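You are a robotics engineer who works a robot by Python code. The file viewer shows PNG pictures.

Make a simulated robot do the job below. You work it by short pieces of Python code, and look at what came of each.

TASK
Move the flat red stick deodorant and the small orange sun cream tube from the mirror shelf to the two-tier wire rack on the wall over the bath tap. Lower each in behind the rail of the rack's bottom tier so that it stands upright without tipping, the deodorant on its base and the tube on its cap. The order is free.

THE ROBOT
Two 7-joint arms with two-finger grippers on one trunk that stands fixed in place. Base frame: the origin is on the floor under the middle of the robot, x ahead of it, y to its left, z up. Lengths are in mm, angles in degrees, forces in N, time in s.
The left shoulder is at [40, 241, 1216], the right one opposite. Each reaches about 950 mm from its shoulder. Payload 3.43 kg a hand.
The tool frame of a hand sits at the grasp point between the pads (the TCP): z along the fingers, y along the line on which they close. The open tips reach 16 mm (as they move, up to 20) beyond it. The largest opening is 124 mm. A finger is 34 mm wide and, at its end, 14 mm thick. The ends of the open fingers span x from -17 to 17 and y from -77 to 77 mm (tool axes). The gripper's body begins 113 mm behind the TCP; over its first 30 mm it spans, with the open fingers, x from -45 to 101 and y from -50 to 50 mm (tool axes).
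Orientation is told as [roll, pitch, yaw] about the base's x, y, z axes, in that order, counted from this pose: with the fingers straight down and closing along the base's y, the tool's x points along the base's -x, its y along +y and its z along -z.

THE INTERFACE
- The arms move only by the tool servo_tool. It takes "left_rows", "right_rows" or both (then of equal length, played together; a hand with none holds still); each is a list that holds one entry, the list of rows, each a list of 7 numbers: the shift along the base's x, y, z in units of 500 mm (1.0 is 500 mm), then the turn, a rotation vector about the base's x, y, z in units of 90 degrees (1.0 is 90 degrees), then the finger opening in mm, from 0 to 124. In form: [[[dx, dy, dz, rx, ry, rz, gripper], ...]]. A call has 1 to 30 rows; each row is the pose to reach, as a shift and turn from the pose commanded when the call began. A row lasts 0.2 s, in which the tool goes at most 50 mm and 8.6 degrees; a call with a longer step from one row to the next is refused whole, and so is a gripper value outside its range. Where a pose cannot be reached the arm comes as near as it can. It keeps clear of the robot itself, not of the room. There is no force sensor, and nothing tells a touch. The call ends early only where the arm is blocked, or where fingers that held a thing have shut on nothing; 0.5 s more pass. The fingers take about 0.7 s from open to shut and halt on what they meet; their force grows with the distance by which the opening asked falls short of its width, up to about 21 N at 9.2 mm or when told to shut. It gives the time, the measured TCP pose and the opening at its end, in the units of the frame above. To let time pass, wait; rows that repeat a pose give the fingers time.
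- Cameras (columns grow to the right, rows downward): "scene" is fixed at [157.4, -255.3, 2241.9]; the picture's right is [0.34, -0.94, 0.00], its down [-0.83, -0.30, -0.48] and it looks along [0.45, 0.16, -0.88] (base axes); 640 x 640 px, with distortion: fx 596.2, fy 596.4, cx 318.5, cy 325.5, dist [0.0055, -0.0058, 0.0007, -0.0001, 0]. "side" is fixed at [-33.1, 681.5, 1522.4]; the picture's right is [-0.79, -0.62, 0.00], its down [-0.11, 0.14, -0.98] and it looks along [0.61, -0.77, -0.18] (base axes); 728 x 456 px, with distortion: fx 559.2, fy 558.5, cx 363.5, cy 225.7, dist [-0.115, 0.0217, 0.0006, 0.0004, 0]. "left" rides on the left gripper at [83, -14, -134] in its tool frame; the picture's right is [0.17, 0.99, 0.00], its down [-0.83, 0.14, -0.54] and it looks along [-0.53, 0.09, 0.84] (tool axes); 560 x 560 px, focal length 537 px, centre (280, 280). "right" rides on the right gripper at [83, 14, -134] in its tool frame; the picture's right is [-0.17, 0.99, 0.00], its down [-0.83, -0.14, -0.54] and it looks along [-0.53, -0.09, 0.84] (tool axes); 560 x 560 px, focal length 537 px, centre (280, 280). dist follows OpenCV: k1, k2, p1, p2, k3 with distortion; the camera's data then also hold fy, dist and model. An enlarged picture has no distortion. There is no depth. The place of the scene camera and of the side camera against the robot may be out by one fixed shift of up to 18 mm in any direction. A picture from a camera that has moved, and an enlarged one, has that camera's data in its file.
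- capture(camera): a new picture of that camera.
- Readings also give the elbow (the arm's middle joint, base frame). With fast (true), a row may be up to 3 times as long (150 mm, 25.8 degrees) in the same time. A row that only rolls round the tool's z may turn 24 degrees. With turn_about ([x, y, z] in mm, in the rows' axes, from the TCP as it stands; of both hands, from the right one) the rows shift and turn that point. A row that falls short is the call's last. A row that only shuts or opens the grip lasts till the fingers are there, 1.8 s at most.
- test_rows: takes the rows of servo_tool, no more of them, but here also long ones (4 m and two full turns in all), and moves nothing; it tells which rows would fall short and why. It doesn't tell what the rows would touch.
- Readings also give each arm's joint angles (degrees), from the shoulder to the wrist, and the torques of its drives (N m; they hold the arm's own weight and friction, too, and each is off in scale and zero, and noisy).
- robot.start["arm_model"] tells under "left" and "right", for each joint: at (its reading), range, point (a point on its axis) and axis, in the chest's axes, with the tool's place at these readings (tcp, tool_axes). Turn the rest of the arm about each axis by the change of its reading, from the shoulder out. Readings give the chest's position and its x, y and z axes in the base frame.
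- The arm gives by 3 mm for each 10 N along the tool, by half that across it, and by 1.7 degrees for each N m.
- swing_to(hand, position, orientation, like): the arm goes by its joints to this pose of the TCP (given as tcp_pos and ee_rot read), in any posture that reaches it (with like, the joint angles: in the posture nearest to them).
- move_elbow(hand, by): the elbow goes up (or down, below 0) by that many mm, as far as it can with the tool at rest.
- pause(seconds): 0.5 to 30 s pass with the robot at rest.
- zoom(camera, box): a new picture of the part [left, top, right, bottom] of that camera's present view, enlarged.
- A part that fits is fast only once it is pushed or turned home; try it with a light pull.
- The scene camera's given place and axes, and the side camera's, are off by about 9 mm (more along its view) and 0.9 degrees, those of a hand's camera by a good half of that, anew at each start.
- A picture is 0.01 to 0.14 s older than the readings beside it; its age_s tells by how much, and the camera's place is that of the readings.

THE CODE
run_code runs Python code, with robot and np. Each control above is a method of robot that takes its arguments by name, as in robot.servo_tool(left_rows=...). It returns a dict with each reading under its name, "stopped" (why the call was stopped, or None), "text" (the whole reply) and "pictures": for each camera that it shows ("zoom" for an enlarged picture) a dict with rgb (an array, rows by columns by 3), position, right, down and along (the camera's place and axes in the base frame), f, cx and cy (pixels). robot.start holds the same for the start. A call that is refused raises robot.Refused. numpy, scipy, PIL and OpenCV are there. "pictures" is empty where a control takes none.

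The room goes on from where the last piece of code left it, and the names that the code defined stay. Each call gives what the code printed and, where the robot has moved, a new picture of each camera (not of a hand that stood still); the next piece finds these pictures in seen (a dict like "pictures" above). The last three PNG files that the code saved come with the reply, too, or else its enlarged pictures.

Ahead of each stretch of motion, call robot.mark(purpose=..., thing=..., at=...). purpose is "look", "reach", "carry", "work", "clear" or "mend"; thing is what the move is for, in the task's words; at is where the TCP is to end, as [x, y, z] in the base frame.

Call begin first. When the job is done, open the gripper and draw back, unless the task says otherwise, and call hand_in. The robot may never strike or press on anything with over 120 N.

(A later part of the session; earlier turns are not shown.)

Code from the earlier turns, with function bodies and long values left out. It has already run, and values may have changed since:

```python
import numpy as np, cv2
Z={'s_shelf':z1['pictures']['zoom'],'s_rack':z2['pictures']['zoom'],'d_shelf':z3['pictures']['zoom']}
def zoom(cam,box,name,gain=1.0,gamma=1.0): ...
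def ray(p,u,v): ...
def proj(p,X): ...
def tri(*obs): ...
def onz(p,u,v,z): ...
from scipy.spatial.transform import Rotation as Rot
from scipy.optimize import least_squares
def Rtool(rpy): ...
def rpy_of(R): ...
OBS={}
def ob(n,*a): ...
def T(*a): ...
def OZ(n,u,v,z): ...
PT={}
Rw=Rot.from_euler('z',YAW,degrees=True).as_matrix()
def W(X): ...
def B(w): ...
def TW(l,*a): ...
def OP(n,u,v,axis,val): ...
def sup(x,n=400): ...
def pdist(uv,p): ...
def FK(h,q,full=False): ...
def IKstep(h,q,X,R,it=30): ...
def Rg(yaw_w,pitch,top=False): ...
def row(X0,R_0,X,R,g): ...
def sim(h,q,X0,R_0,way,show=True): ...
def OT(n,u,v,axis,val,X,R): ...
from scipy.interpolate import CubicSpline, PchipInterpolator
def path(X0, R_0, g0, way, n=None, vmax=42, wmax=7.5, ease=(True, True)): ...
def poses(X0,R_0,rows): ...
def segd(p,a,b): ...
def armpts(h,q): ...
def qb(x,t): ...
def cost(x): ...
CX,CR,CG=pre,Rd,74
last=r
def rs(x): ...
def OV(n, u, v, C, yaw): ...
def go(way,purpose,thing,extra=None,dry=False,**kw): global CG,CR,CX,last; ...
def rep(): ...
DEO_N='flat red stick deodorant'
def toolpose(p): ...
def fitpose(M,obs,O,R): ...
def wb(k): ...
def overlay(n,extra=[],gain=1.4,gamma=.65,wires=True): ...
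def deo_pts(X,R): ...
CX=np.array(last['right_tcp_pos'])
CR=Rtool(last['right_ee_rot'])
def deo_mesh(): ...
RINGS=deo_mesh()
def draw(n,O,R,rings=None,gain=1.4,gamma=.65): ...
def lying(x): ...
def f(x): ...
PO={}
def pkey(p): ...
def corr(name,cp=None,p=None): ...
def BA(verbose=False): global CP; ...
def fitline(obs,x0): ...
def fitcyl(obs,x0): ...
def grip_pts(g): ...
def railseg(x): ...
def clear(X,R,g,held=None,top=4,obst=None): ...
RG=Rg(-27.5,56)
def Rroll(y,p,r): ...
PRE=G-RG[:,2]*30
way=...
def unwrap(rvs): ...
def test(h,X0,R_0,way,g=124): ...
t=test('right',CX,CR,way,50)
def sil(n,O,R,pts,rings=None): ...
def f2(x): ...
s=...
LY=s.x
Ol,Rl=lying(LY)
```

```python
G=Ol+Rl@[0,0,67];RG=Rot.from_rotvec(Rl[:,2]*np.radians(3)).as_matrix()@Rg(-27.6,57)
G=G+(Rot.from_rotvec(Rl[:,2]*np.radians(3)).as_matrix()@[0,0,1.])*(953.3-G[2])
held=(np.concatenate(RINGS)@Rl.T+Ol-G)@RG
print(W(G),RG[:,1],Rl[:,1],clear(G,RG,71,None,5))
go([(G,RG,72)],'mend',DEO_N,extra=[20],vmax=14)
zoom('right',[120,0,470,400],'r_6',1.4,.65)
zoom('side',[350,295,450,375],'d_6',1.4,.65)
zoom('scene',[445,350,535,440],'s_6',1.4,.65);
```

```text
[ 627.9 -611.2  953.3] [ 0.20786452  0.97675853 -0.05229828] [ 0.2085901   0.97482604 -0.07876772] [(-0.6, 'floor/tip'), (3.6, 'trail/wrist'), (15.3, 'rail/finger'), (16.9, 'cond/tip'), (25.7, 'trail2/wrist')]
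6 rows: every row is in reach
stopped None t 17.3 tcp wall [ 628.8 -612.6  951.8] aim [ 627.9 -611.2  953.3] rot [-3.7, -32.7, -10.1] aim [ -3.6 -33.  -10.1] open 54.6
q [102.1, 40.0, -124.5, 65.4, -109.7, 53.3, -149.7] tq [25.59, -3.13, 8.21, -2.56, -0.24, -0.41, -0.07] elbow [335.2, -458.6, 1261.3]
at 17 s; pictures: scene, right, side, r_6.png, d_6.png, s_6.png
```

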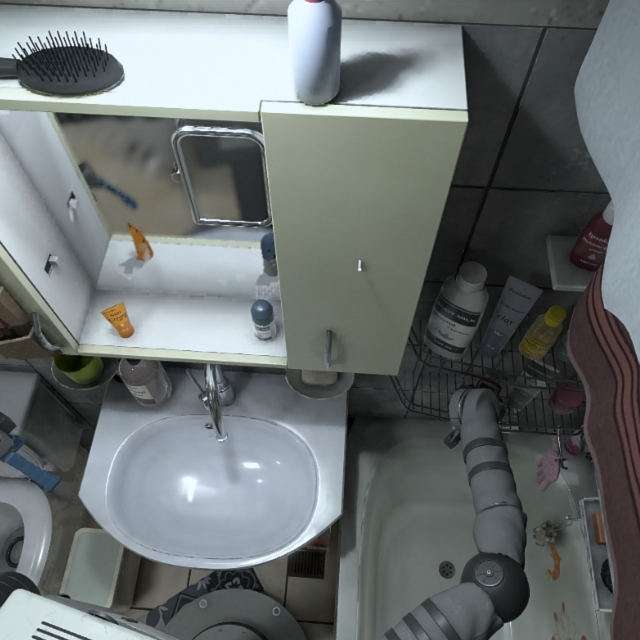

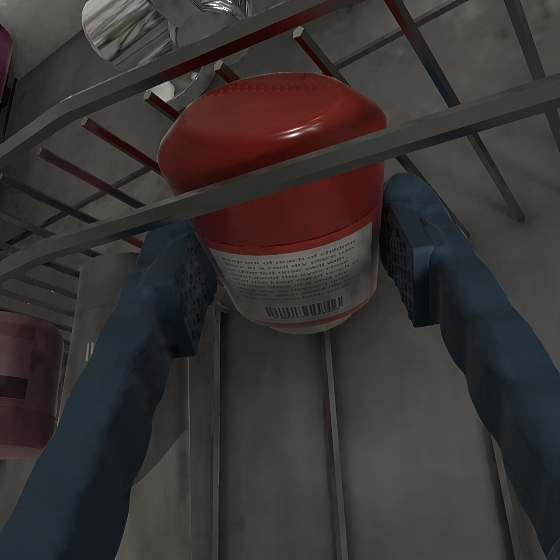

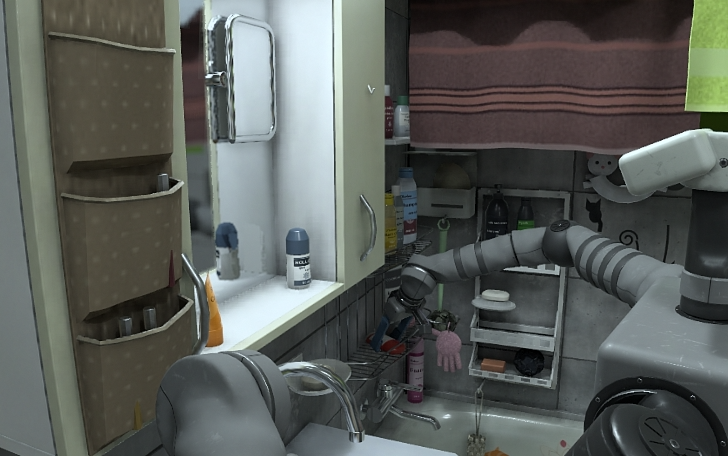

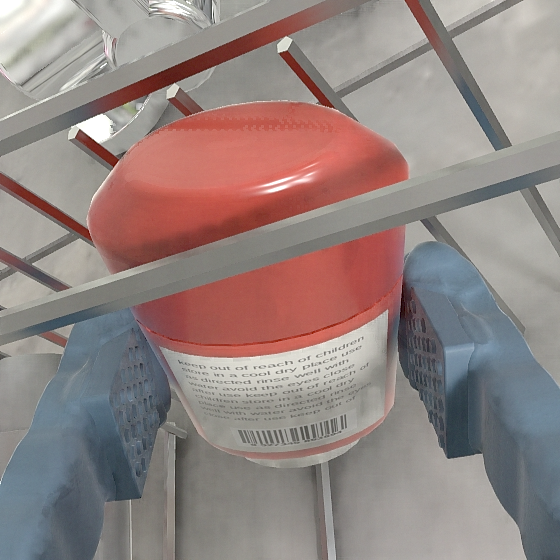

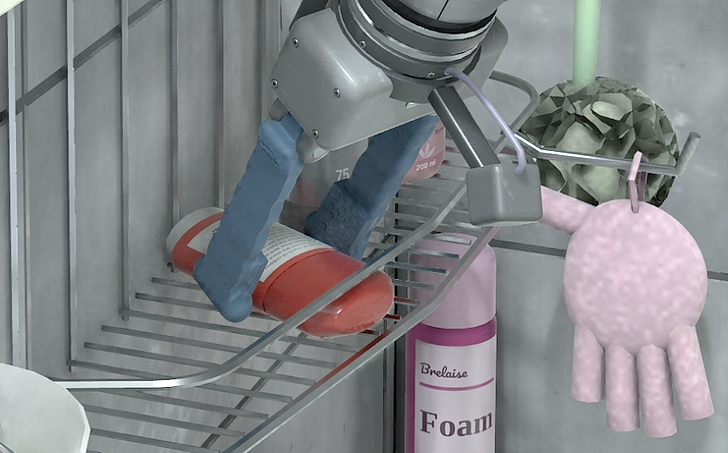

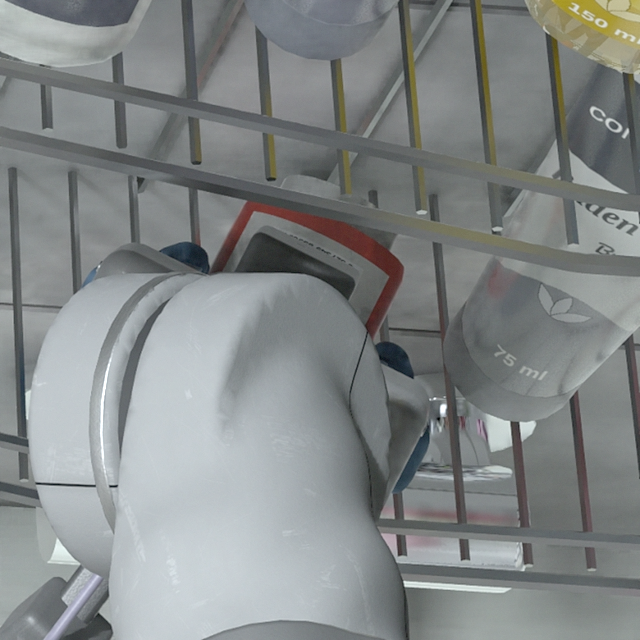

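```python
def fit6(O0,R0_,sils,caps,pts=[],rings=None,capring=4):
    def mk(x): return O0+x[:3],Rot.from_rotvec(np.radians(x[3:])).as_matrix()@R0_
    def f(x):
        O,R=mk(x);r=[]
        w=lambda n:1 if n[0]=='r' else .5
        for n,p in sils: r+=list(w(n)*np.array(sil(n,O,R,p,rings)))
        for n,p in caps:
            uv=proj(corr(n),(rings or RINGS)[capring]@R.T+O);r+=[pdist(uv,np.array(q))/Z[n]['f']*np.linalg.norm(O-Z[n]['position'])*.8*w(n) for q in p]
        for m,n,u,v in pts: r+=list(w(n)*(proj(corr(n),O+R@m)[0]-[u,v])/Z[n]['f']*np.linalg.norm(O-Z[n]['position']))
        return np.r_[r,x/20]
    s=least_squares(f,np.zeros(6),jac=lambda x:np.array([(f(x+.1*e)-f(x-.1*e))/.2 for e in np.eye(6)]).T)
    print('shift',s.x.round(1),'max res',np.abs(s.fun).max().round(1));return mk(s.x)
O6,R6=fit6(Ol,Rl,[('r_6',[(87,220),(105,265),(143,335),(190,420),(215,448),(408,210),(402,285),(394,390),(298,467),(290,100)]),('d_6',[(166,245),(180,270),(320,335),(393,290),(360,262),(290,226)]),('s_6',[(404,272),(375,333),(245,203),(213,265)])],[('r_6',[(143,333),(180,345),(240,347),(310,333),(370,308),(398,287)]),('d_6',[(263,290),(285,262),(320,249)])])
X6,Rt6=toolpose(Z['r_6']);print(W(X6),W(CX))
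Oh=Rt6.T@(O6-X6);Rh=Rt6.T@R6;print(Oh.round(1),Rh.round(3))
held=np.concatenate(RINGS)@Rh.T+Oh
def Rr(y,p,r): return Rroll(y,p,r)
e=Rot.from_matrix(Rg(0,0).T@CR).as_euler('XYZ',degrees=True);print(e)
g0=W(CX)
wp=[([-1,1,8],-27,50,4),([-1,4,18],-30,42,3),([0,8,30],-33,35,4),([1,12,45],-33,30,10),([-2,18,60],-31,28,22),([-10,28,72],-26,27,50),([-17,35,76],-20,27,90),([-20,33,76],-15,28,130),([-21,27,72],-11,30,165),([-21,23,64],-10,32,180)]
for d,y,p,r in wp: print(d,y,p,r,clear(B(g0+d),Rr(y,p,r),55,held,4))
```

```text
shift [-1.  -1.9 -1.3  1.4  0.5 -0.2] max res 1.4
[ 628.3 -613.2  953.2] [ 627.9 -611.2  953.3]
[-49.   -0.5  44.1] [[-0.521 -0.002  0.854]
 [ 0.004  1.     0.004]
 [-0.854  0.006 -0.521]]
[32.31767868 56.8767982  -5.49201681]
[-1, 1, 8] -27 50 4 [(2.1, 'floor/held'), (6.4, 'lrail/held'), (7.1, 'wall/held'), (8.0, 'floor/tip')]
[-1, 4, 18] -30 42 3 [(7.5, 'floor/held'), (7.8, 'wall/held'), (9.3, 'bar/held'), (11.2, 'lrail/held')]
[0, 8, 30] -33 35 4 [(9.1, 'wall/held'), (9.6, 'rail/held'), (10.5, 'bar/held'), (16.0, 'floor/held')]
[1, 12, 45] -33 30 10 [(8.5, 'rail/held'), (11.4, 'wall/held'), (12.5, 'bar/held'), (16.6, 'cond/held')]
[-2, 18, 60] -31 28 22 [(12.3, 'rail/held'), (14.2, 'cond/held'), (18.9, 'bar/held'), (19.0, 'wall/held')]
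[-10, 28, 72] -26 27 50 [(17.9, 'cond/held'), (23.9, 'rail/held'), (27.5, 'rail/finger'), (34.0, 'bar/held')]
[-17, 35, 76] -20 27 90 [(24.3, 'rail/finger'), (26.8, 'cond/held'), (42.4, 'rail/held'), (50.0, 'bar/tip')]
[-20, 33, 76] -15 28 130 [(29.0, 'rail/finger'), (30.8, 'trail/cam'), (32.2, 'rail/held'), (38.6, 'floor/held')]
[-21, 27, 72] -11 30 165 [(24.4, 'trail/cam'), (28.1, 'rail/held'), (29.3, 'floor/held'), (38.9, 'rail/tip')]
[-21, 23, 64] -10 32 180 [(17.9, 'trail/cam'), (23.7, 'floor/held'), (26.3, 'rail/held'), (35.4, 'trail2/cam')]
at 17 s; pictures: none, as the robot has not moved
```

```python
wp=[([-1,1,9],-27,50,3),([-1,5,19],-30,42,3),([0,11,31],-32,35,5),([2,18,46],-32,30,12)]
way=[(B(g0+d),Rr(y,p,r),20) for d,y,p,r in wp]
rows=path(CX,CR,CG,way,vmax=14,wmax=6)
for (X,R),r in zip(poses(CX,CR,rows),rows): print(W(X),clear(X,R,55,held,3))
go(way,'mend',DEO_N,vmax=14,wmax=6)
zoom('right',[120,0,470,400],'r_7',1.4,.65)
zoom('side',[350,285,460,375],'d_7',1.4,.65);
```

```text
[ 627.6 -611.2  955. ] [(-0.6, 'floor/held'), (2.3, 'floor/tip'), (4.8, 'lrail/held')]
[ 627.1 -610.7  959. ] [(1.5, 'floor/held'), (6.0, 'lrail/held'), (6.7, 'floor/tip')]
[ 626.9 -609.4  965.3] [(4.6, 'floor/held'), (7.0, 'wall/held'), (8.5, 'lrail/held')]
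[ 626.9 -606.4  971.8] [(7.8, 'wall/held'), (8.2, 'floor/held'), (9.7, 'bar/held')]
[ 627.4 -602.4  979.9] [(8.6, 'wall/held'), (9.7, 'rail/held'), (11.2, 'bar/held')]
[ 628.5 -597.7  989.5] [(7.7, 'rail/held'), (9.6, 'wall/held'), (13.2, 'bar/held')]
[ 629.4 -594.7  996.1] [(8.0, 'rail/held'), (10.4, 'wall/held'), (14.5, 'bar/held')]
[ 629.9 -593.2  999.3] [(8.7, 'rail/held'), (10.7, 'wall/held'), (15.1, 'bar/held')]
8 rows: every row is in reach
stopped None t 19.5 tcp wall [ 629.8 -594.4  998.1] aim [ 629.9 -593.2  999.3] rot [19.6, -57.9, -39.0] aim [ 19.8 -57.9 -39.3] open 54.6
q [113.8, 40.6, -144.7, 89.5, -163.9, 47.6, -68.4] tq [24.2, -4.76, 8.11, -3.52, -0.56, 0.09, -0.06] elbow [315.3, -464.0, 1309.0]
at 19 s; pictures: scene, right, side, r_7.png, d_7.png
```

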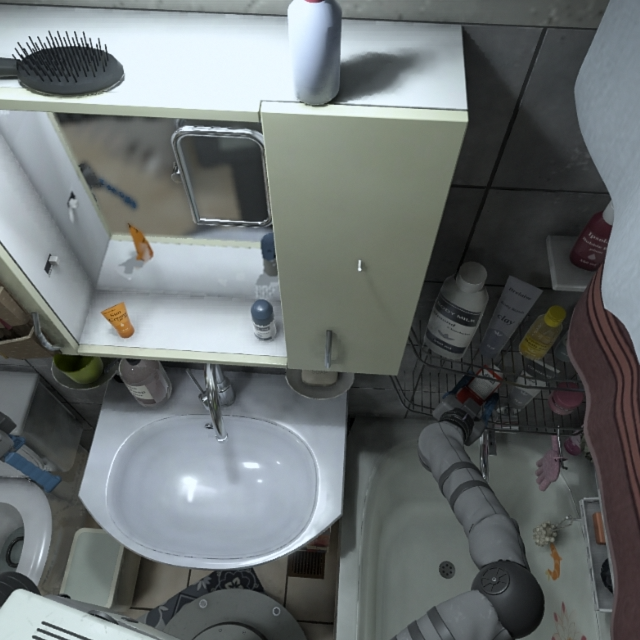

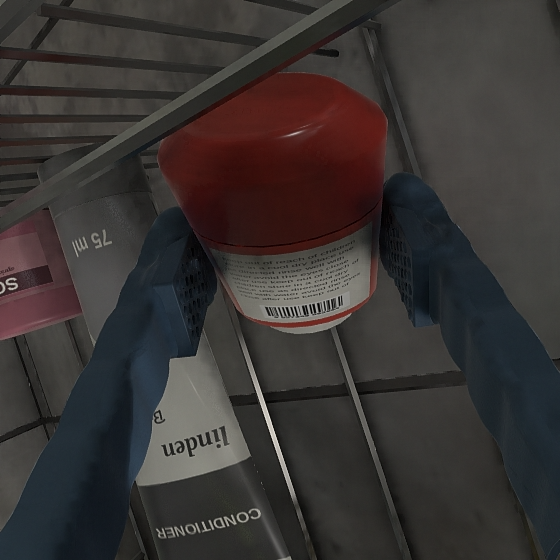

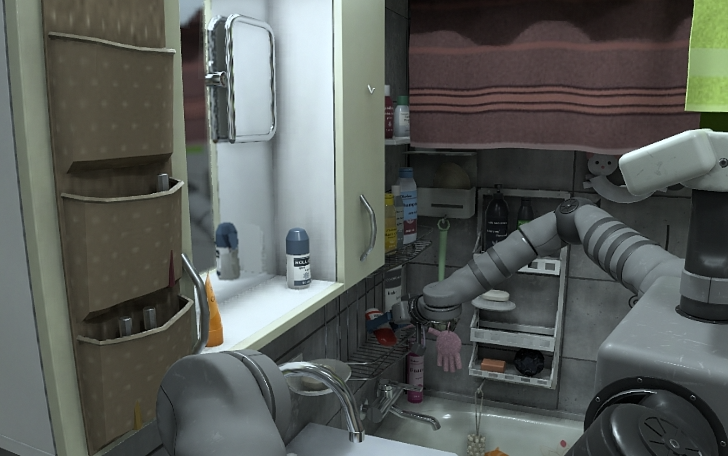

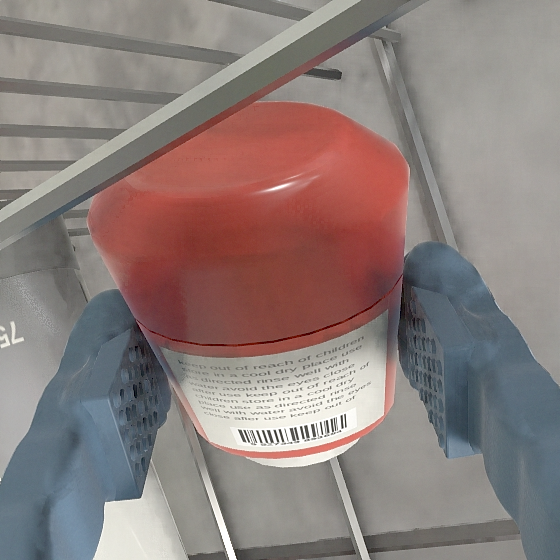

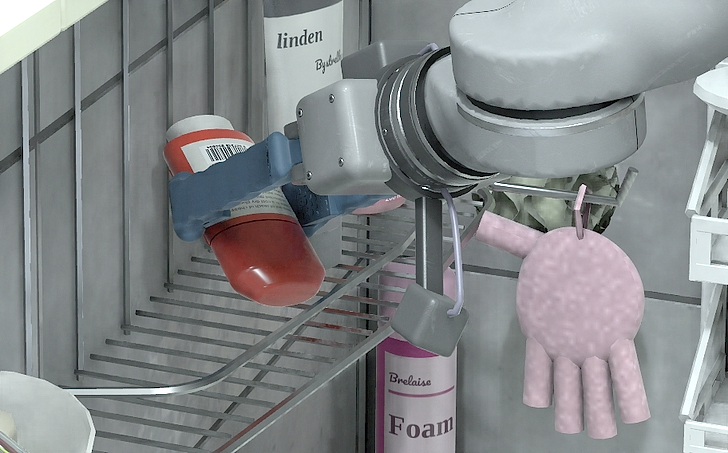

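```python
def path(X0,R_0,g0,way,n=None,vmax=42,wmax=7.5,ease=(True,True)):
    rv=unwrap([np.degrees(Rot.from_matrix(R@R_0.T).as_rotvec()) for X,R,g in way])
    P=np.array([np.r_[X0,0,0,0,g0]]+[np.r_[X,w,g] for (X,R,g),w in zip(way,rv)])
    d=np.diff(P,axis=0);s=np.r_[0,np.cumsum(np.maximum(np.linalg.norm(d[:,:3],axis=1)/vmax,np.linalg.norm(d[:,3:6],axis=1)/wmax))]
    P[:,:3]=P[:,:3]@Rw
    Q=PchipInterpolator(s,P)(np.linspace(0,s[-1],600));Q[:,:3]=Q[:,:3]@Rw.T
    d=np.diff(Q,axis=0);c=np.r_[0,np.cumsum(np.maximum(np.linalg.norm(d[:,:3],axis=1)/vmax,np.linalg.norm(d[:,3:6],axis=1)/wmax))]
    def prof(n):
        v=np.ones(n)
        for i,f in enumerate([.35,.7]):
            if i<n:
                if ease[0]: v[i]=min(v[i],f)
                if ease[1]: v[-1-i]=min(v[-1-i],f)
        return v
    if n is None:
        n=1
        while prof(n).sum()<c[-1]: n+=1
    v=prof(n);u=np.cumsum(v)/v.sum()*c[-1]
    O=np.stack([np.interp(u,c,Q[:,k]) for k in range(7)],1)
    return [[float(x) for x in np.r_[(o[:3]-X0)/500,o[3:6]/90,round(float(np.clip(o[6],0,124)),1)]] for o in O]
Rp=Rw@Rot.from_euler('z',-8,degrees=True).as_matrix()@Rh.T
Xp=B([618,-591,944])-Rp@Oh;print(W(Xp))
wp=[([-2,25,59],-29,28,26),([-10,35,70],-24,27,55),([-17,40,72],-19,27,90),([-20,36,72],-14,28,130),([-21,27,67],-10,30,162)]
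way=[(B(g0+d),Rr(y,p,r),20) for d,y,p,r in wp]+[(Xp,Rp,20)]
rows=path(CX,CR,CG,way,vmax=14,wmax=8.2)
for (X,R),r in zip(poses(CX,CR,rows),rows): print(W(X),clear(X,R,55,held,3))
sim('right',last['right_joint angles'],CX,CR,[(X,R) for X,R,g in way])
go(way,'mend',DEO_N,vmax=14,wmax=8.2,dry=True);
```

```text
[ 630.1 -592.5 1008.8]
[ 629.  -591.6 1002.6] [(8.7, 'rail/held'), (12.6, 'wall/held'), (16.8, 'bar/held')]
[ 627.3 -588.5 1008.6] [(10.0, 'rail/held'), (16.4, 'wall/held'), (20.2, 'bar/held')]
[ 624.8 -584.6 1014.4] [(12.8, 'rail/held'), (20.5, 'cond/held'), (22.0, 'wall/held')]
[ 622.3 -581.2 1018.6] [(16.6, 'rail/held'), (21.3, 'cond/held'), (26.9, 'rail/finger')]
[ 620.  -578.3 1021.7] [(20.6, 'rail/held'), (23.3, 'cond/held'), (25.8, 'rail/finger')]
[ 617.8 -576.1 1023.3] [(23.2, 'rail/held'), (24.2, 'rail/finger'), (26.2, 'cond/held')]
[ 615.8 -574.4 1024.1] [(22.4, 'rail/finger'), (26.1, 'rail/held'), (29.5, 'cond/held')]
[ 613.9 -572.8 1024.7] [(21.2, 'rail/finger'), (29.8, 'rail/held'), (31.8, 'cond/held')]
[ 612.2 -571.7 1025.1] [(20.8, 'rail/finger'), (32.4, 'cond/held'), (34.3, 'rail/held')]
[ 611.  -571.2 1025.3] [(20.4, 'rail/finger'), (32.4, 'cond/held'), (38.2, 'rail/held')]
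[ 610.1 -571.4 1025.3] [(19.9, 'rail/finger'), (33.2, 'cond/held'), (40.1, 'rail/held')]
[ 609.4 -572.1 1025.3] [(20.1, 'rail/finger'), (35.3, 'cond/held'), (36.7, 'rail/held')]
[ 608.7 -573.  1025.3] [(21.2, 'rail/finger'), (34.2, 'rail/held'), (38.6, 'cond/held')]
[ 608.2 -574.2 1025.3] [(23.0, 'rail/finger'), (32.1, 'rail/held'), (36.9, 'trail/cam')]
[ 607.8 -575.4 1025.3] [(25.4, 'rail/finger'), (30.6, 'rail/held'), (32.5, 'trail/cam')]
[ 607.5 -577.2 1024.6] [(27.8, 'rail/tip'), (29.1, 'trail/cam'), (29.3, 'rail/held')]
[ 607.3 -579.4 1023.5] [(26.7, 'trail/cam'), (27.9, 'floor/held'), (28.3, 'rail/held')]
[ 607.  -582.  1021.9] [(25.0, 'trail/cam'), (25.7, 'floor/held'), (27.6, 'rail/held')]
[ 607.  -585.5 1018.8] [(21.8, 'trail/cam'), (22.5, 'floor/held'), (27.0, 'rail/held')]
[ 607.9 -587.6 1016.4] [(14.8, 'trail/cam'), (19.9, 'floor/held'), (26.3, 'rail/held')]
[ 608.9 -588.7 1014.9] [(7.4, 'trail/cam'), (18.2, 'floor/held'), (24.6, 'trail2/cam')]
[ 610.  -589.5 1013.8] [(0.8, 'trail/cam'), (16.9, 'floor/held'), (17.2, 'trail2/cam')]
[ 611.1 -590.  1013. ] [(-11.3, 'ceil/cam'), (2.5, 'trail/cam'), (11.6, 'trail2/cam')]
[ 612.1 -590.5 1012.3] [(-32.4, 'ceil/cam'), (0.6, 'trail/cam'), (10.2, 'trail2/cam')]
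[ 613.2 -590.8 1011.8] [(-33.0, 'ceil/cam'), (3.4, 'trail/cam'), (10.5, 'trail2/cam')]
[ 614.2 -591.1 1011.3] [(-33.4, 'ceil/cam'), (-0.7, 'trail/cam'), (11.2, 'trail2/cam')]
[ 615.2 -591.4 1010.9] [(-33.8, 'ceil/cam'), (-1.2, 'trail/cam'), (10.9, 'trail2/cam')]
[ 616.2 -591.6 1010.6] [(-34.1, 'ceil/cam'), (-4.5, 'trail/wrist'), (3.8, 'cond/body')]
[ 617.1 -591.7 1010.3] [(-34.3, 'ceil/cam'), (-21.8, 'trail/wrist'), (-10.6, 'cond/body')]
[ 618.1 -591.9 1010. ] [(-88.8, 'ceil/wrist'), (-40.2, 'trail/wrist'), (-24.4, 'cond/body')]
[ 619.  -592.  1009.8] [(-91.1, 'ceil/wrist'), (-57.3, 'trail/wrist'), (-42.7, 'trail2/wrist')]
[ 619.9 -592.1 1009.6] [(-92.7, 'ceil/wrist'), (-45.9, 'trail2/wrist'), (-42.2, 'trail/wrist')]
[ 620.8 -592.2 1009.5] [(-93.4, 'ceil/wrist'), (-47.1, 'cond/ring'), (-23.9, 'trail2/wrist')]
[ 621.7 -592.3 1009.3] [(-93.3, 'ceil/wrist'), (-53.5, 'cond/ring'), (-7.1, 'wall/wrist')]
[ 622.6 -592.3 1009.2] [(-92.2, 'ceil/wrist'), (-50.0, 'cond/ring'), (-32.4, 'wall/wrist')]
[ 623.5 -592.4 1009.1] [(-90.1, 'ceil/wrist'), (-57.3, 'wall/wrist'), (-39.4, 'cond/ring')]
[ 624.3 -592.4 1009. ] [(-87.0, 'ceil/wrist'), (-81.3, 'wall/wrist'), (-27.0, 'cond/body')]
[ 625.2 -592.4 1009. ] [(-104.3, 'wall/wrist'), (-82.8, 'ceil/wrist'), (-23.9, 'cond/body')]
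[ 626.  -592.5 1008.9] [(-125.9, 'wall/wrist'), (-77.6, 'ceil/wrist'), (-14.8, 'bar/ring')]
[ 626.8 -592.5 1008.9] [(-145.9, 'wall/wrist'), (-71.3, 'ceil/wrist'), (-12.9, 'bar/ring')]
[ 627.6 -592.5 1008.8] [(-164.2, 'wall/wrist'), (-64.0, 'ceil/wrist'), (-5.9, 'bar/ring')]
[ 628.4 -592.5 1008.8] [(-180.4, 'wall/wrist'), (-55.8, 'ceil/wrist'), (-6.5, 'bar/finger')]
[ 629.2 -592.5 1008.8] [(-194.5, 'wall/wrist'), (-46.6, 'ceil/wrist'), (-3.0, 'bar/finger')]
[ 629.8 -592.5 1008.8] [(-202.9, 'wall/wrist'), (-39.7, 'ceil/wrist'), (-8.9, 'bar/finger')]
[ 630.1 -592.5 1008.8] [(-206.7, 'wall/wrist'), (-36.1, 'ceil/wrist'), (-5.2, 'bar/finger')]
[ 625.9 -586.2 1012.3] [ 112.   46. -137.   92. -164.   49.  -64.] err 13.8 elbow [ 297. -491. 1297.] wrist [ 556. -350. 1139.]
[ 617.9 -576.2 1023.3] [ 100.   56. -115.   95. -164.   50.  -54.] err 14.1 elbow [ 267. -529. 1243.] wrist [ 541. -364. 1148.]
[ 610.9 -571.2 1025.3] [  82.   61.  -91.   97. -164.   49.  -34.] err 11.5 elbow [ 243. -546. 1186.] wrist [ 527. -376. 1141.]
[ 607.9 -575.2 1025.3] [  72.   62.  -78.   96. -157.   45.   -6.] err 3.2 elbow [ 230. -551. 1162.] wrist [ 525. -396. 1140.]
[ 606.9 -584.2 1020.3] [  68.   62.  -71.   93. -146.   43.   12.] err 0.0 elbow [ 225. -552. 1151.] wrist [ 531. -419. 1143.]
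[ 630.1 -592.5 1008.8] [ 111.   33. -135.   49.  -85.  108. -172.] err 360.4 elbow [ 347. -420. 1311.] wrist [ 677. -413. 1262.]
Traceback (most recent call last):
  File "code43", line 29, in <module>
    go(way,'mend',DEO_N,vmax=14,wmax=8.2,dry=True);
    ~~^^^^^^^^^^^^^^^^^^^^^^^^^^^^^^^^^^^^^^^^^^^^
  File "code23", line 7, in go
    t=robot.test_rows(right_rows=[rows])['text'];print(len(rows),'rows:',t)
      ~~~~~~~~~~~~~~~^^^^^^^^^^^^^^^^^^^
Refused: the rows must be a list of 1 to 30 entries
at 19 s; pictures: none, as the robot has not moved
```

```python
Rp=Rw@Rot.from_euler('z',180-7,degrees=True).as_matrix()@Rh.T
Xp=B([619,-591,944])-Rp@Oh;print(W(Xp))
wp=[([-2,25,59],-28,30,26),([-10,34,70],-21,30,55),([-16,38,72],-15,30,90),([-19,34,72],-10,30,130),([-20,26,67],-8,30.7,160)]
way=[(B(g0+d),Rr(y,p,r),20) for d,y,p,r in wp]+[(Xp,Rp,20)]
rows=path(CX,CR,CG,way,vmax=14,wmax=8.2)
for (X,R),r in zip(poses(CX,CR,rows),rows): print(W(X),clear(X,R,55,held,3))
sim('right',last['right_joint angles'],CX,CR,[(X,R) for X,R,g in way])
go(way,'mend',DEO_N,vmax=14,wmax=8.2,dry=True);
```

```text
[ 606.9 -589.7 1008.8]
[ 629.  -591.5 1002.7] [(8.4, 'rail/held'), (12.4, 'wall/held'), (16.8, 'bar/held')]
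[ 627.2 -588.3 1008.8] [(9.5, 'rail/held'), (15.8, 'wall/held'), (20.0, 'bar/held')]
[ 624.7 -584.6 1014.5] [(12.5, 'rail/held'), (20.7, 'wall/held'), (21.4, 'cond/held')]
[ 622.2 -581.5 1018.8] [(16.7, 'rail/held'), (22.2, 'cond/held'), (25.7, 'wall/held')]
[ 619.7 -578.8 1021.9] [(20.3, 'rail/held'), (24.0, 'cond/held'), (26.3, 'rail/finger')]
[ 617.7 -577.  1023.4] [(22.9, 'rail/held'), (24.4, 'rail/finger'), (26.6, 'cond/held')]
[ 615.9 -575.6 1024.2] [(22.7, 'rail/finger'), (26.1, 'rail/held'), (29.3, 'cond/held')]
[ 614.3 -574.4 1024.8] [(21.7, 'rail/finger'), (30.1, 'rail/held'), (31.4, 'cond/held')]
[ 613.  -573.5 1025.2] [(21.3, 'rail/finger'), (32.0, 'cond/held'), (34.8, 'rail/held')]
[ 611.9 -573.2 1025.3] [(21.2, 'rail/finger'), (32.3, 'cond/held'), (38.2, 'rail/held')]
[ 611.1 -573.4 1025.3] [(20.6, 'rail/finger'), (33.3, 'cond/held'), (40.5, 'rail/held')]
[ 610.3 -574.1 1025.3] [(20.8, 'rail/finger'), (35.3, 'cond/held'), (37.9, 'rail/held')]
[ 609.7 -575.1 1025.3] [(21.7, 'rail/finger'), (35.2, 'rail/held'), (38.6, 'cond/held')]
[ 609.2 -576.2 1025.3] [(23.2, 'rail/finger'), (32.9, 'rail/held'), (34.1, 'trail/cam')]
[ 608.8 -577.5 1025.3] [(25.5, 'rail/finger'), (29.5, 'trail/cam'), (31.3, 'rail/held')]
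[ 608.5 -579.3 1024.6] [(26.1, 'trail/cam'), (27.3, 'rail/tip'), (29.9, 'rail/held')]
[ 608.3 -581.7 1023.3] [(23.4, 'trail/cam'), (27.5, 'floor/held'), (28.9, 'rail/held')]
[ 608.1 -584.1 1021.4] [(21.4, 'trail/cam'), (25.0, 'floor/held'), (28.2, 'rail/held')]
[ 607.7 -586.1 1019. ] [(20.4, 'trail/cam'), (22.7, 'floor/held'), (27.6, 'rail/held')]
[ 607.4 -587.9 1014.7] [(19.4, 'floor/held'), (21.3, 'trail/cam'), (27.4, 'rail/held')]
[ 607.1 -589.1 1010.8] [(16.8, 'floor/held'), (21.6, 'trail/cam'), (27.6, 'rail/held')]
[ 606.9 -589.7 1008.8] [(15.5, 'floor/held'), (21.9, 'trail/cam'), (27.8, 'rail/held')]
[ 625.9 -586.2 1012.3] [ 113.   46. -139.   92. -164.   47.  -62.] err 0.1 elbow [ 298. -489. 1299.] wrist [ 554. -350. 1135.]
[ 617.9 -577.2 1023.3] [ 109.   54. -128.   95. -162.   43.  -46.] err 0.0 elbow [ 271. -521. 1273.] wrist [ 540. -369. 1146.]
[ 611.9 -573.2 1025.3] [ 101.   59. -117.   95. -156.   38.  -25.] err 0.0 elbow [ 251. -541. 1244.] wrist [ 532. -389. 1148.]
[ 608.9 -577.2 1025.3] [  93.   62. -105.   94. -147.   34.   -0.] err 0.0 elbow [ 236. -552. 1219.] wrist [ 531. -412. 1148.]
[ 607.9 -585.2 1020.3] [  88.   63.  -98.   91. -139.   33.   19.] err 0.0 elbow [ 231. -555. 1204.] wrist [ 535. -427. 1145.]
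[ 606.9 -589.7 1008.8] [  83.   63.  -93.   90. -137.   33.   33.] err 0.0 elbow [ 230. -555. 1191.] wrist [ 537. -434. 1136.]
22 rows: every row is in reach
at 19 s; pictures: scene, side
```

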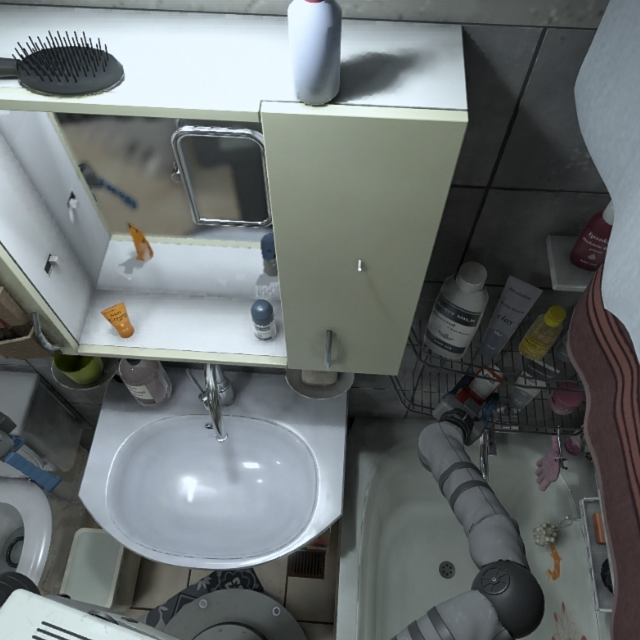

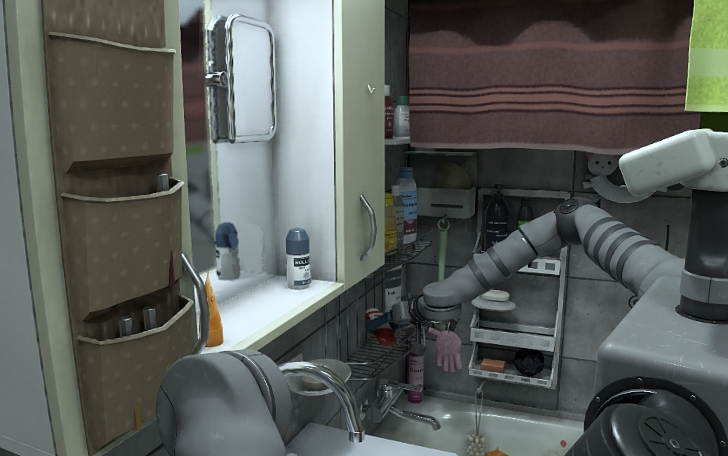

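```python
go(way,'mend',DEO_N,vmax=14,wmax=8.2)
X8,R8=toolpose(zoom('right',[60,0,520,460],'r_8'));overlay('r_8',[X8+R8@(Oh+Rh@p) for p in RINGS[0][::4]])
zoom('side',[345,240,485,380],'d_8');draw('d_8',CX+CR@Oh,CR@Rh)
zoom('scene',[430,355,540,465],'s_8');draw('s_8',CX+CR@Oh,CR@Rh)
```

```text
22 rows: every row is in reach
stopped None t 24.4 tcp wall [ 606.6 -590.2 1009.7] aim [ 606.9 -589.7 1008.8] rot [0.5, 58.6, -171.1] aim [   0.5   58.6 -171.1] open 54.6
q [76.8, 63.3, -84.4, 89.9, -137.4, 35.4, 29.1] tq [20.29, 3.1, 11.82, 1.32, -0.35, -0.97, -0.08] elbow [230.1, -550.5, 1175.9]
at 24 s; pictures: scene, right, side, r_8.png, d_8.png, s_8.png
```

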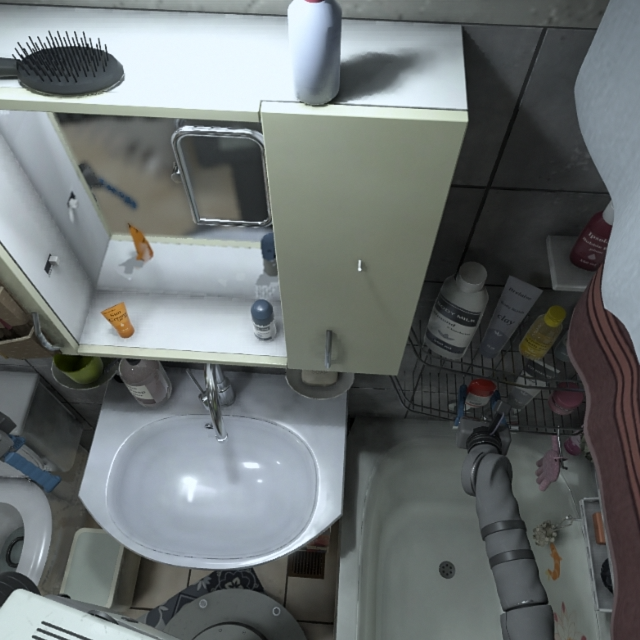

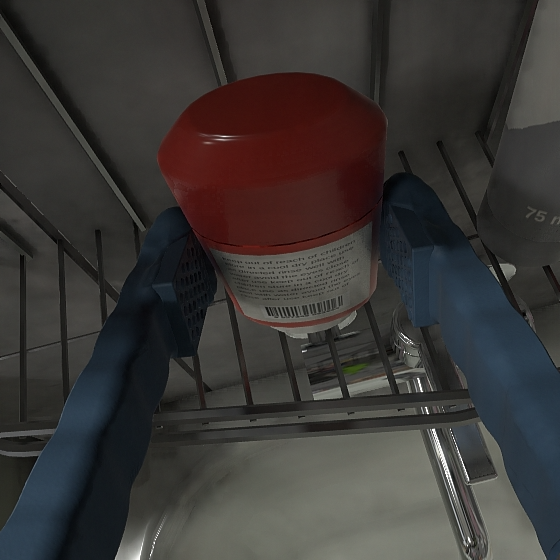

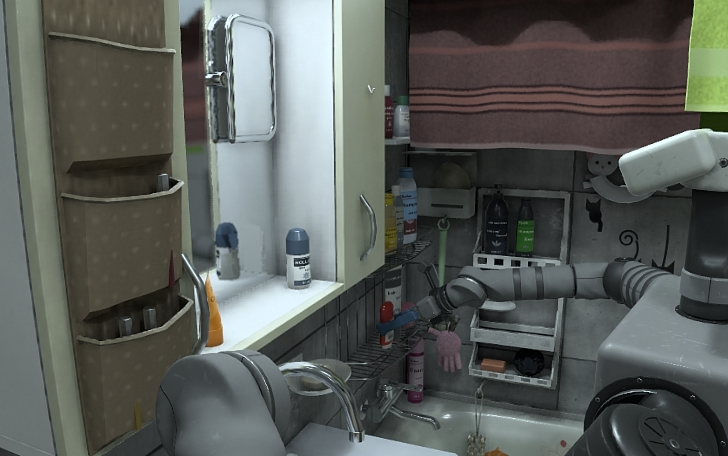

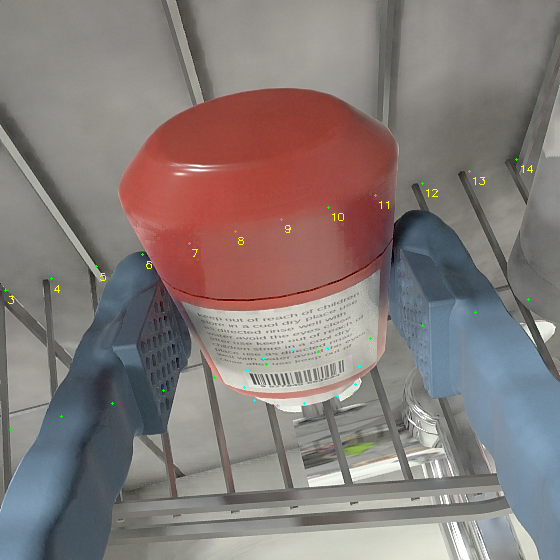

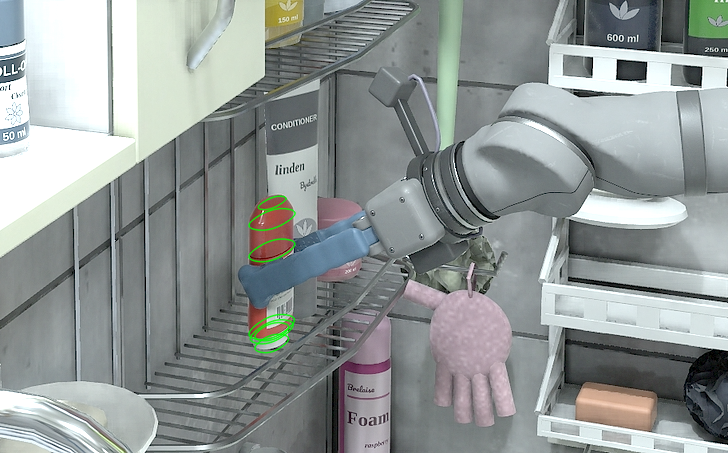

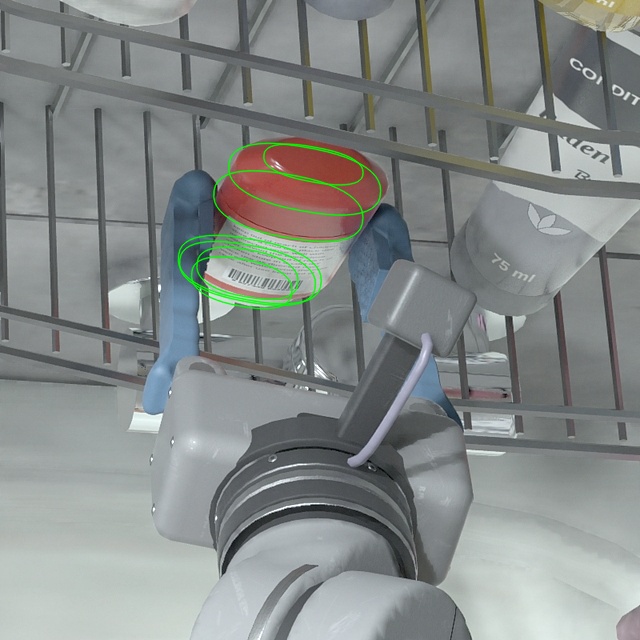

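```python
ob('wr4','r_8',47,281);ob('wr12','r_8',416,185);ob('wr13','r_8',463,173)
ob('wr12','s_8',393,128);ob('wr13','s_8',443,131)
BA(True)
for n in ['wr2','wr4','wr8','wr9','wr12','wf2','wf8','drop','leaf']: print(n,W(PT[n]))
zoom('right',[190,230,430,450],'r_8b',1.4,.65)
zoom('side',[350,293,435,363],'d_8b',1.4,.65);
```

```text
('leaf', 'r_rackR') [ 1.2 -0.1]
   ('tB', 'r_padB') [-4.   2.1]
[[-6.580e+00 -2.450e+00  1.126e+01  1.800e-01 -3.100e-01 -2.800e-01]
 [-7.730e+00  7.430e+00 -2.400e+00 -2.800e-01 -1.000e-01  2.500e-01]
 [-9.500e-01 -1.030e+00 -1.780e+00  1.000e-02  3.500e-01 -7.000e-02]
 [-4.710e+00  3.430e+00  5.300e-01 -7.000e-02  2.700e-01 -2.900e-01]]
[[ 0.42  0.45  0.05 -0.05  0.13  0.04]
 [-0.15 -0.16 -0.16  0.    0.07 -0.01]
 [ 0.39 -1.17 -0.04  0.07  0.02  0.03]
 [-0.91  0.15 -1.87  0.04 -0.03 -0.01]
 [ 0.44  1.08 -0.99  0.09  0.15 -0.13]
 [ 0.66 -1.38  0.94 -0.12 -0.12 -0.03]
 [ 0.66 -0.46 -0.07  0.03  0.04  0.01]]
wr2 [ 697.2 -459.6  925.3]
wr4 [ 698.  -499.9  925.3]
wr8 [ 698.3 -580.   925.4]
wr9 [ 698.4 -600.1  925.3]
wr12 [ 698.7 -660.4  925.2]
wf2 [ 602.8 -459.9  925.3]
wf8 [ 581.9 -580.5  925.2]
drop [ 633.6  -56.5 1280. ]
leaf [ 624.9 -691.   998.4]
at 24 s; pictures: r_8b.png, d_8b.png
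```

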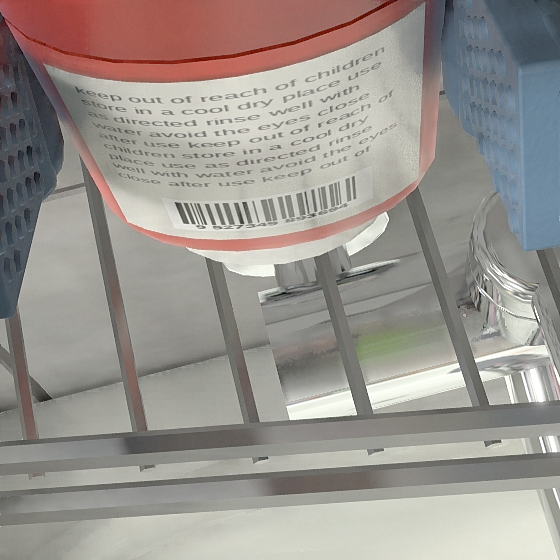

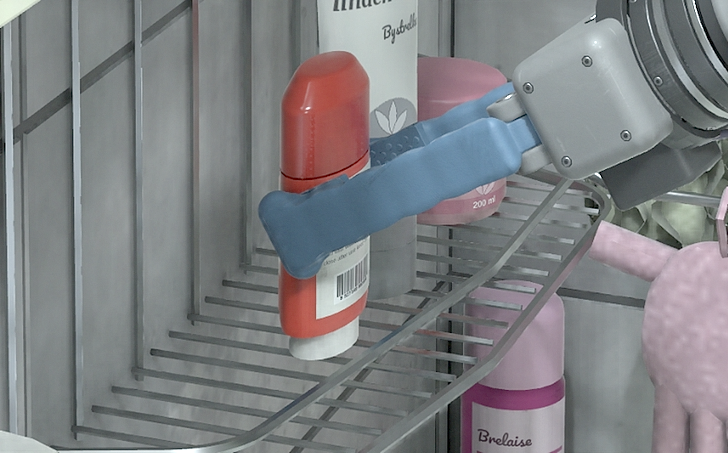

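```python
ob('wf7','r_8b',148,468);ob('wf8','r_8b',261,460);ob('wf6','r_8b',37,476)
BA()
print('wires',[OP('r_8b',u,v,2,PT['wr5'][2]) for u,v in [(216,275),(251,415),(323,270),(365,410),(415,200),(479,400)]],PT['wr5'][2])
O8,Rd8=fit6(CX+CR@Oh,CR@Rh,[('r_8',[(119,197),(135,240),(167,292),(398,165),(393,240),(290,88)]),('r_8b',[(110,205),(70,135),(437,120),(435,155),(255,277),(200,256),(345,243)]),('d_8b',[(281,110),(280,170),(279,300),(369,100),(369,150),(368,290),(330,51),(310,360),(290,345),(358,335)]),('s_8',[(386,182),(363,235),(300,138),(215,215)])],[('r_8',[(172,290),(220,299),(290,293),(350,271),(388,248)]),('d_8b',[(284,175),(305,179),(345,170),(367,152)]),('s_8',[(225,217),(280,235),(345,241)])])
print('base',W(O8),'axis',(Rw.T@Rd8[:,2]).round(3),'euler',Rot.from_matrix(Rw.T@Rd8).as_euler('xyz',degrees=True).round(1))
zoom('right',[190,230,430,450],'r_8b');draw('r_8b',O8,Rd8)
zoom('side',[350,293,435,363],'d_8b');draw('d_8b',O8,Rd8)
```

```text
('leaf', 'r_rackR') [ 1.4 -0.1]
   ('tB', 'r_padB') [-3.5  2.1]
[[-6.41 -2.11 11.11  0.2  -0.31 -0.27]
 [-8.07  7.66 -2.   -0.26 -0.08  0.26]
 [-0.96 -1.02 -1.6   0.    0.34 -0.06]
 [-4.85  3.19  0.67 -0.13  0.3  -0.24]]
wires [array([ 617.2, -579.8,  925.7]), array([ 589.7, -580.3,  925.7]), array([ 613. , -599.6,  925.7]), array([ 585.6, -600.2,  925.7]), array([ 622.1, -620. ,  925.7]), array([ 582.5, -620. ,  925.7])] 925.70142307233
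shift [ 1.5 -3.2  0.3 -0.7  0.2  2.5] max res 2.2
base [ 619.6 -594.5  944.3] axis [0.007 0.011 1.   ] euler [  0.7  -0.3 175.5]
at 24 s; pictures: r_8b.png, d_8b.png
```

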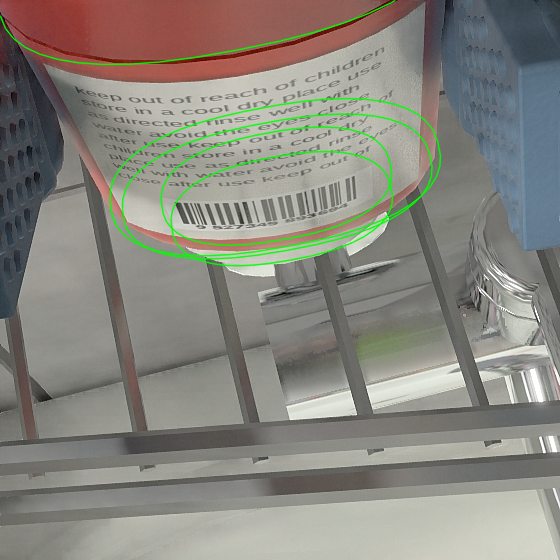

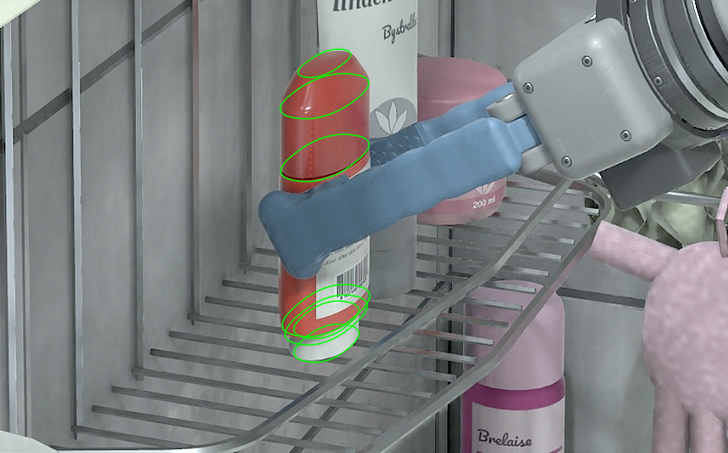

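```python
Oh2=CR.T@(O8-CX);Rh2=CR.T@Rd8
Rp=Rw@Rot.from_euler('z',175.5,degrees=True).as_matrix()@Rh2.T
Xp=B([620.5,-590.2,926.7])-Rp@Oh2;print(W(Xp))
go([(Xp+[0,0,7],Rp,20),(Xp,Rp,20)],'carry',DEO_N,vmax=8)
zoom('right',[190,230,430,450],'r_9b',1.4,.65)
zoom('side',[350,293,435,363],'d_9b',1.4,.65)
print('wires',[proj(corr('r_9b'),B([600,b,925.7]))[0] for b in (-580,-600)])
```

```text
[ 607.4 -586.1  991.2]
5 rows: every row is in reach
stopped None t 25.6 tcp wall [ 608.  -587.5  991.4] aim [ 607.4 -586.1  991.2] rot [-0.7, 59.2, -172.2] aim [  -0.9   58.9 -172.3] open 54.6
q [74.0, 62.8, -83.4, 89.4, -139.5, 33.2, 32.0] tq [19.83, 3.59, 11.2, 1.34, -0.18, -0.65, -0.18] elbow [228.5, -552.7, 1164.5]
wires [array([256.11520947, 327.2244488 ]), array([370.62374919, 298.31623676])]
at 26 s; pictures: scene, right, side, r_9b.png, d_9b.png
```

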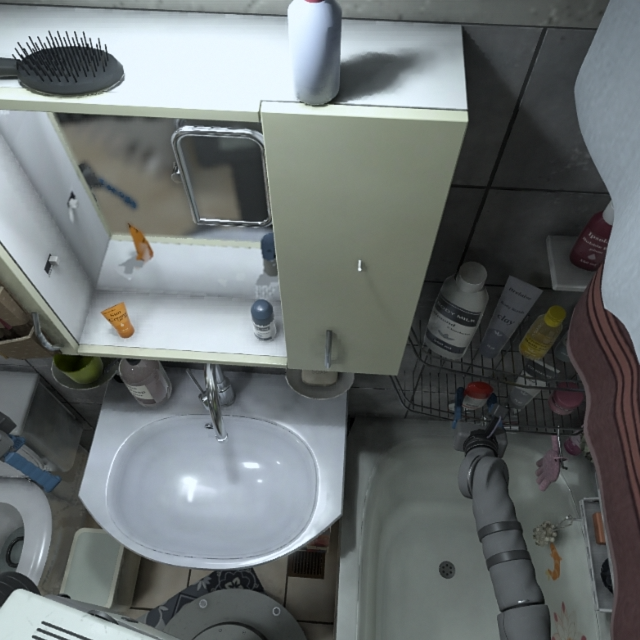

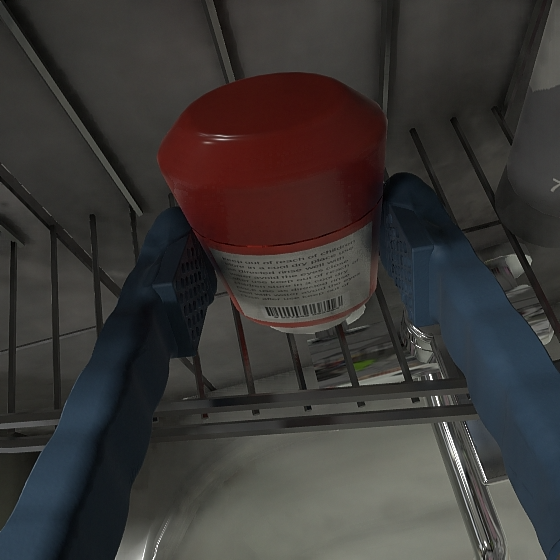

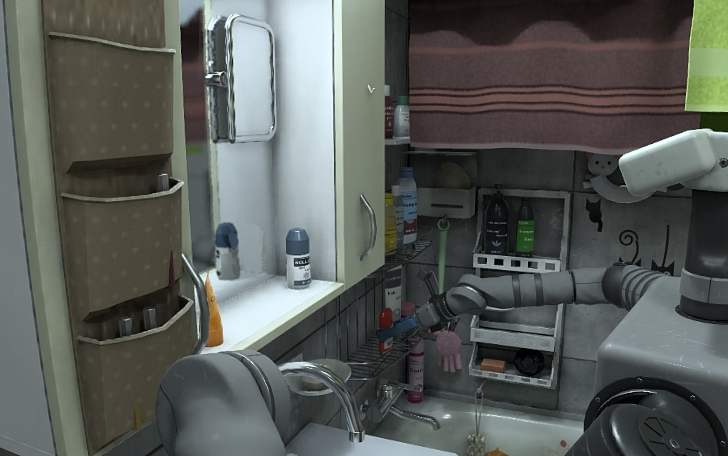

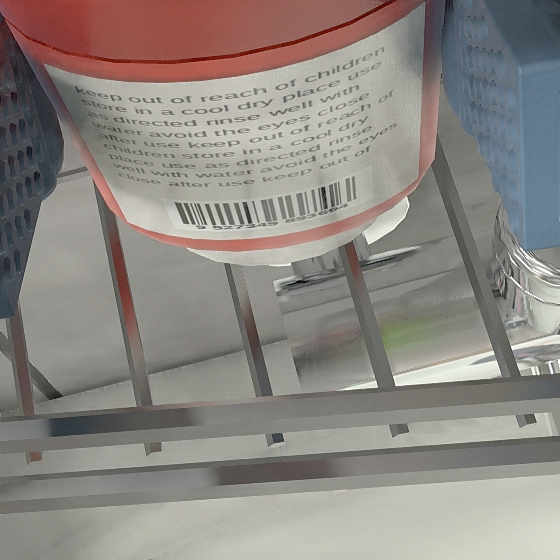

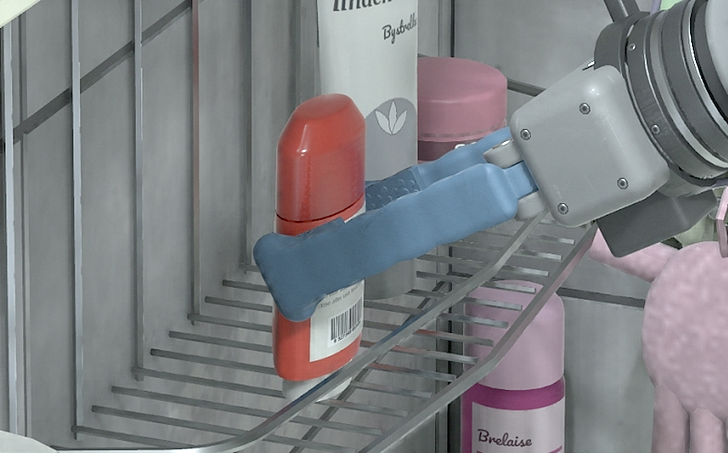

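```python
def release(g,way,thing,**kw):
    global CX,CR,CG,last
    rows=[[0.]*6+[float(g)]]+path(CX,CR,g,way,**kw)
    t=robot.test_rows(right_rows=[rows])['text'];print(len(rows),'rows:',t)
    if 'every row' not in t: return
    X,R=poses(CX,CR,rows)[-1]
    robot.mark(purpose='clear',thing=thing,at=[float(v) for v in X])
    last=robot.servo_tool(right_rows=[rows]);CX,CR,CG=X,R,rows[-1][6];rep()
print(clear(CX,CR,76,None,4),clear(CX-CR[:,2]*40,CR,76,None,3))
release(76,[(CX-CR[:,2]*85,CR,76)],DEO_N,vmax=30)
zoom('side',[350,293,435,368],'d_10',1.4,.65)
zoom('scene',[440,360,530,450],'s_10',1.4,.65)
zoom('scene',[85,285,165,365],'s_tube2');
```

```text
[(20.5, 'rail/finger'), (31.0, 'trail/cam'), (39.3, 'cond/tip'), (40.0, 'floor/tip')] [(21.0, 'rail/tip'), (52.3, 'cond/tip'), (54.9, 'trail/cam')]
6 rows: every row is in reach
stopped None t 27.7 tcp wall [ 535.4 -577.  1033.6] aim [ 535.1 -577.3 1035. ] rot [-0.6, 59.2, -172.3] aim [  -0.9   58.9 -172.3] open 75.2
q [74.5, 74.6, -80.6, 105.9, -141.7, 39.4, 33.4] tq [16.03, 4.52, 11.07, 1.49, -0.23, -0.8, -0.15] elbow [162.6, -584.9, 1186.7]
at 28 s; pictures: scene, right, side, d_10.png, s_10.png, s_tube2.png
```

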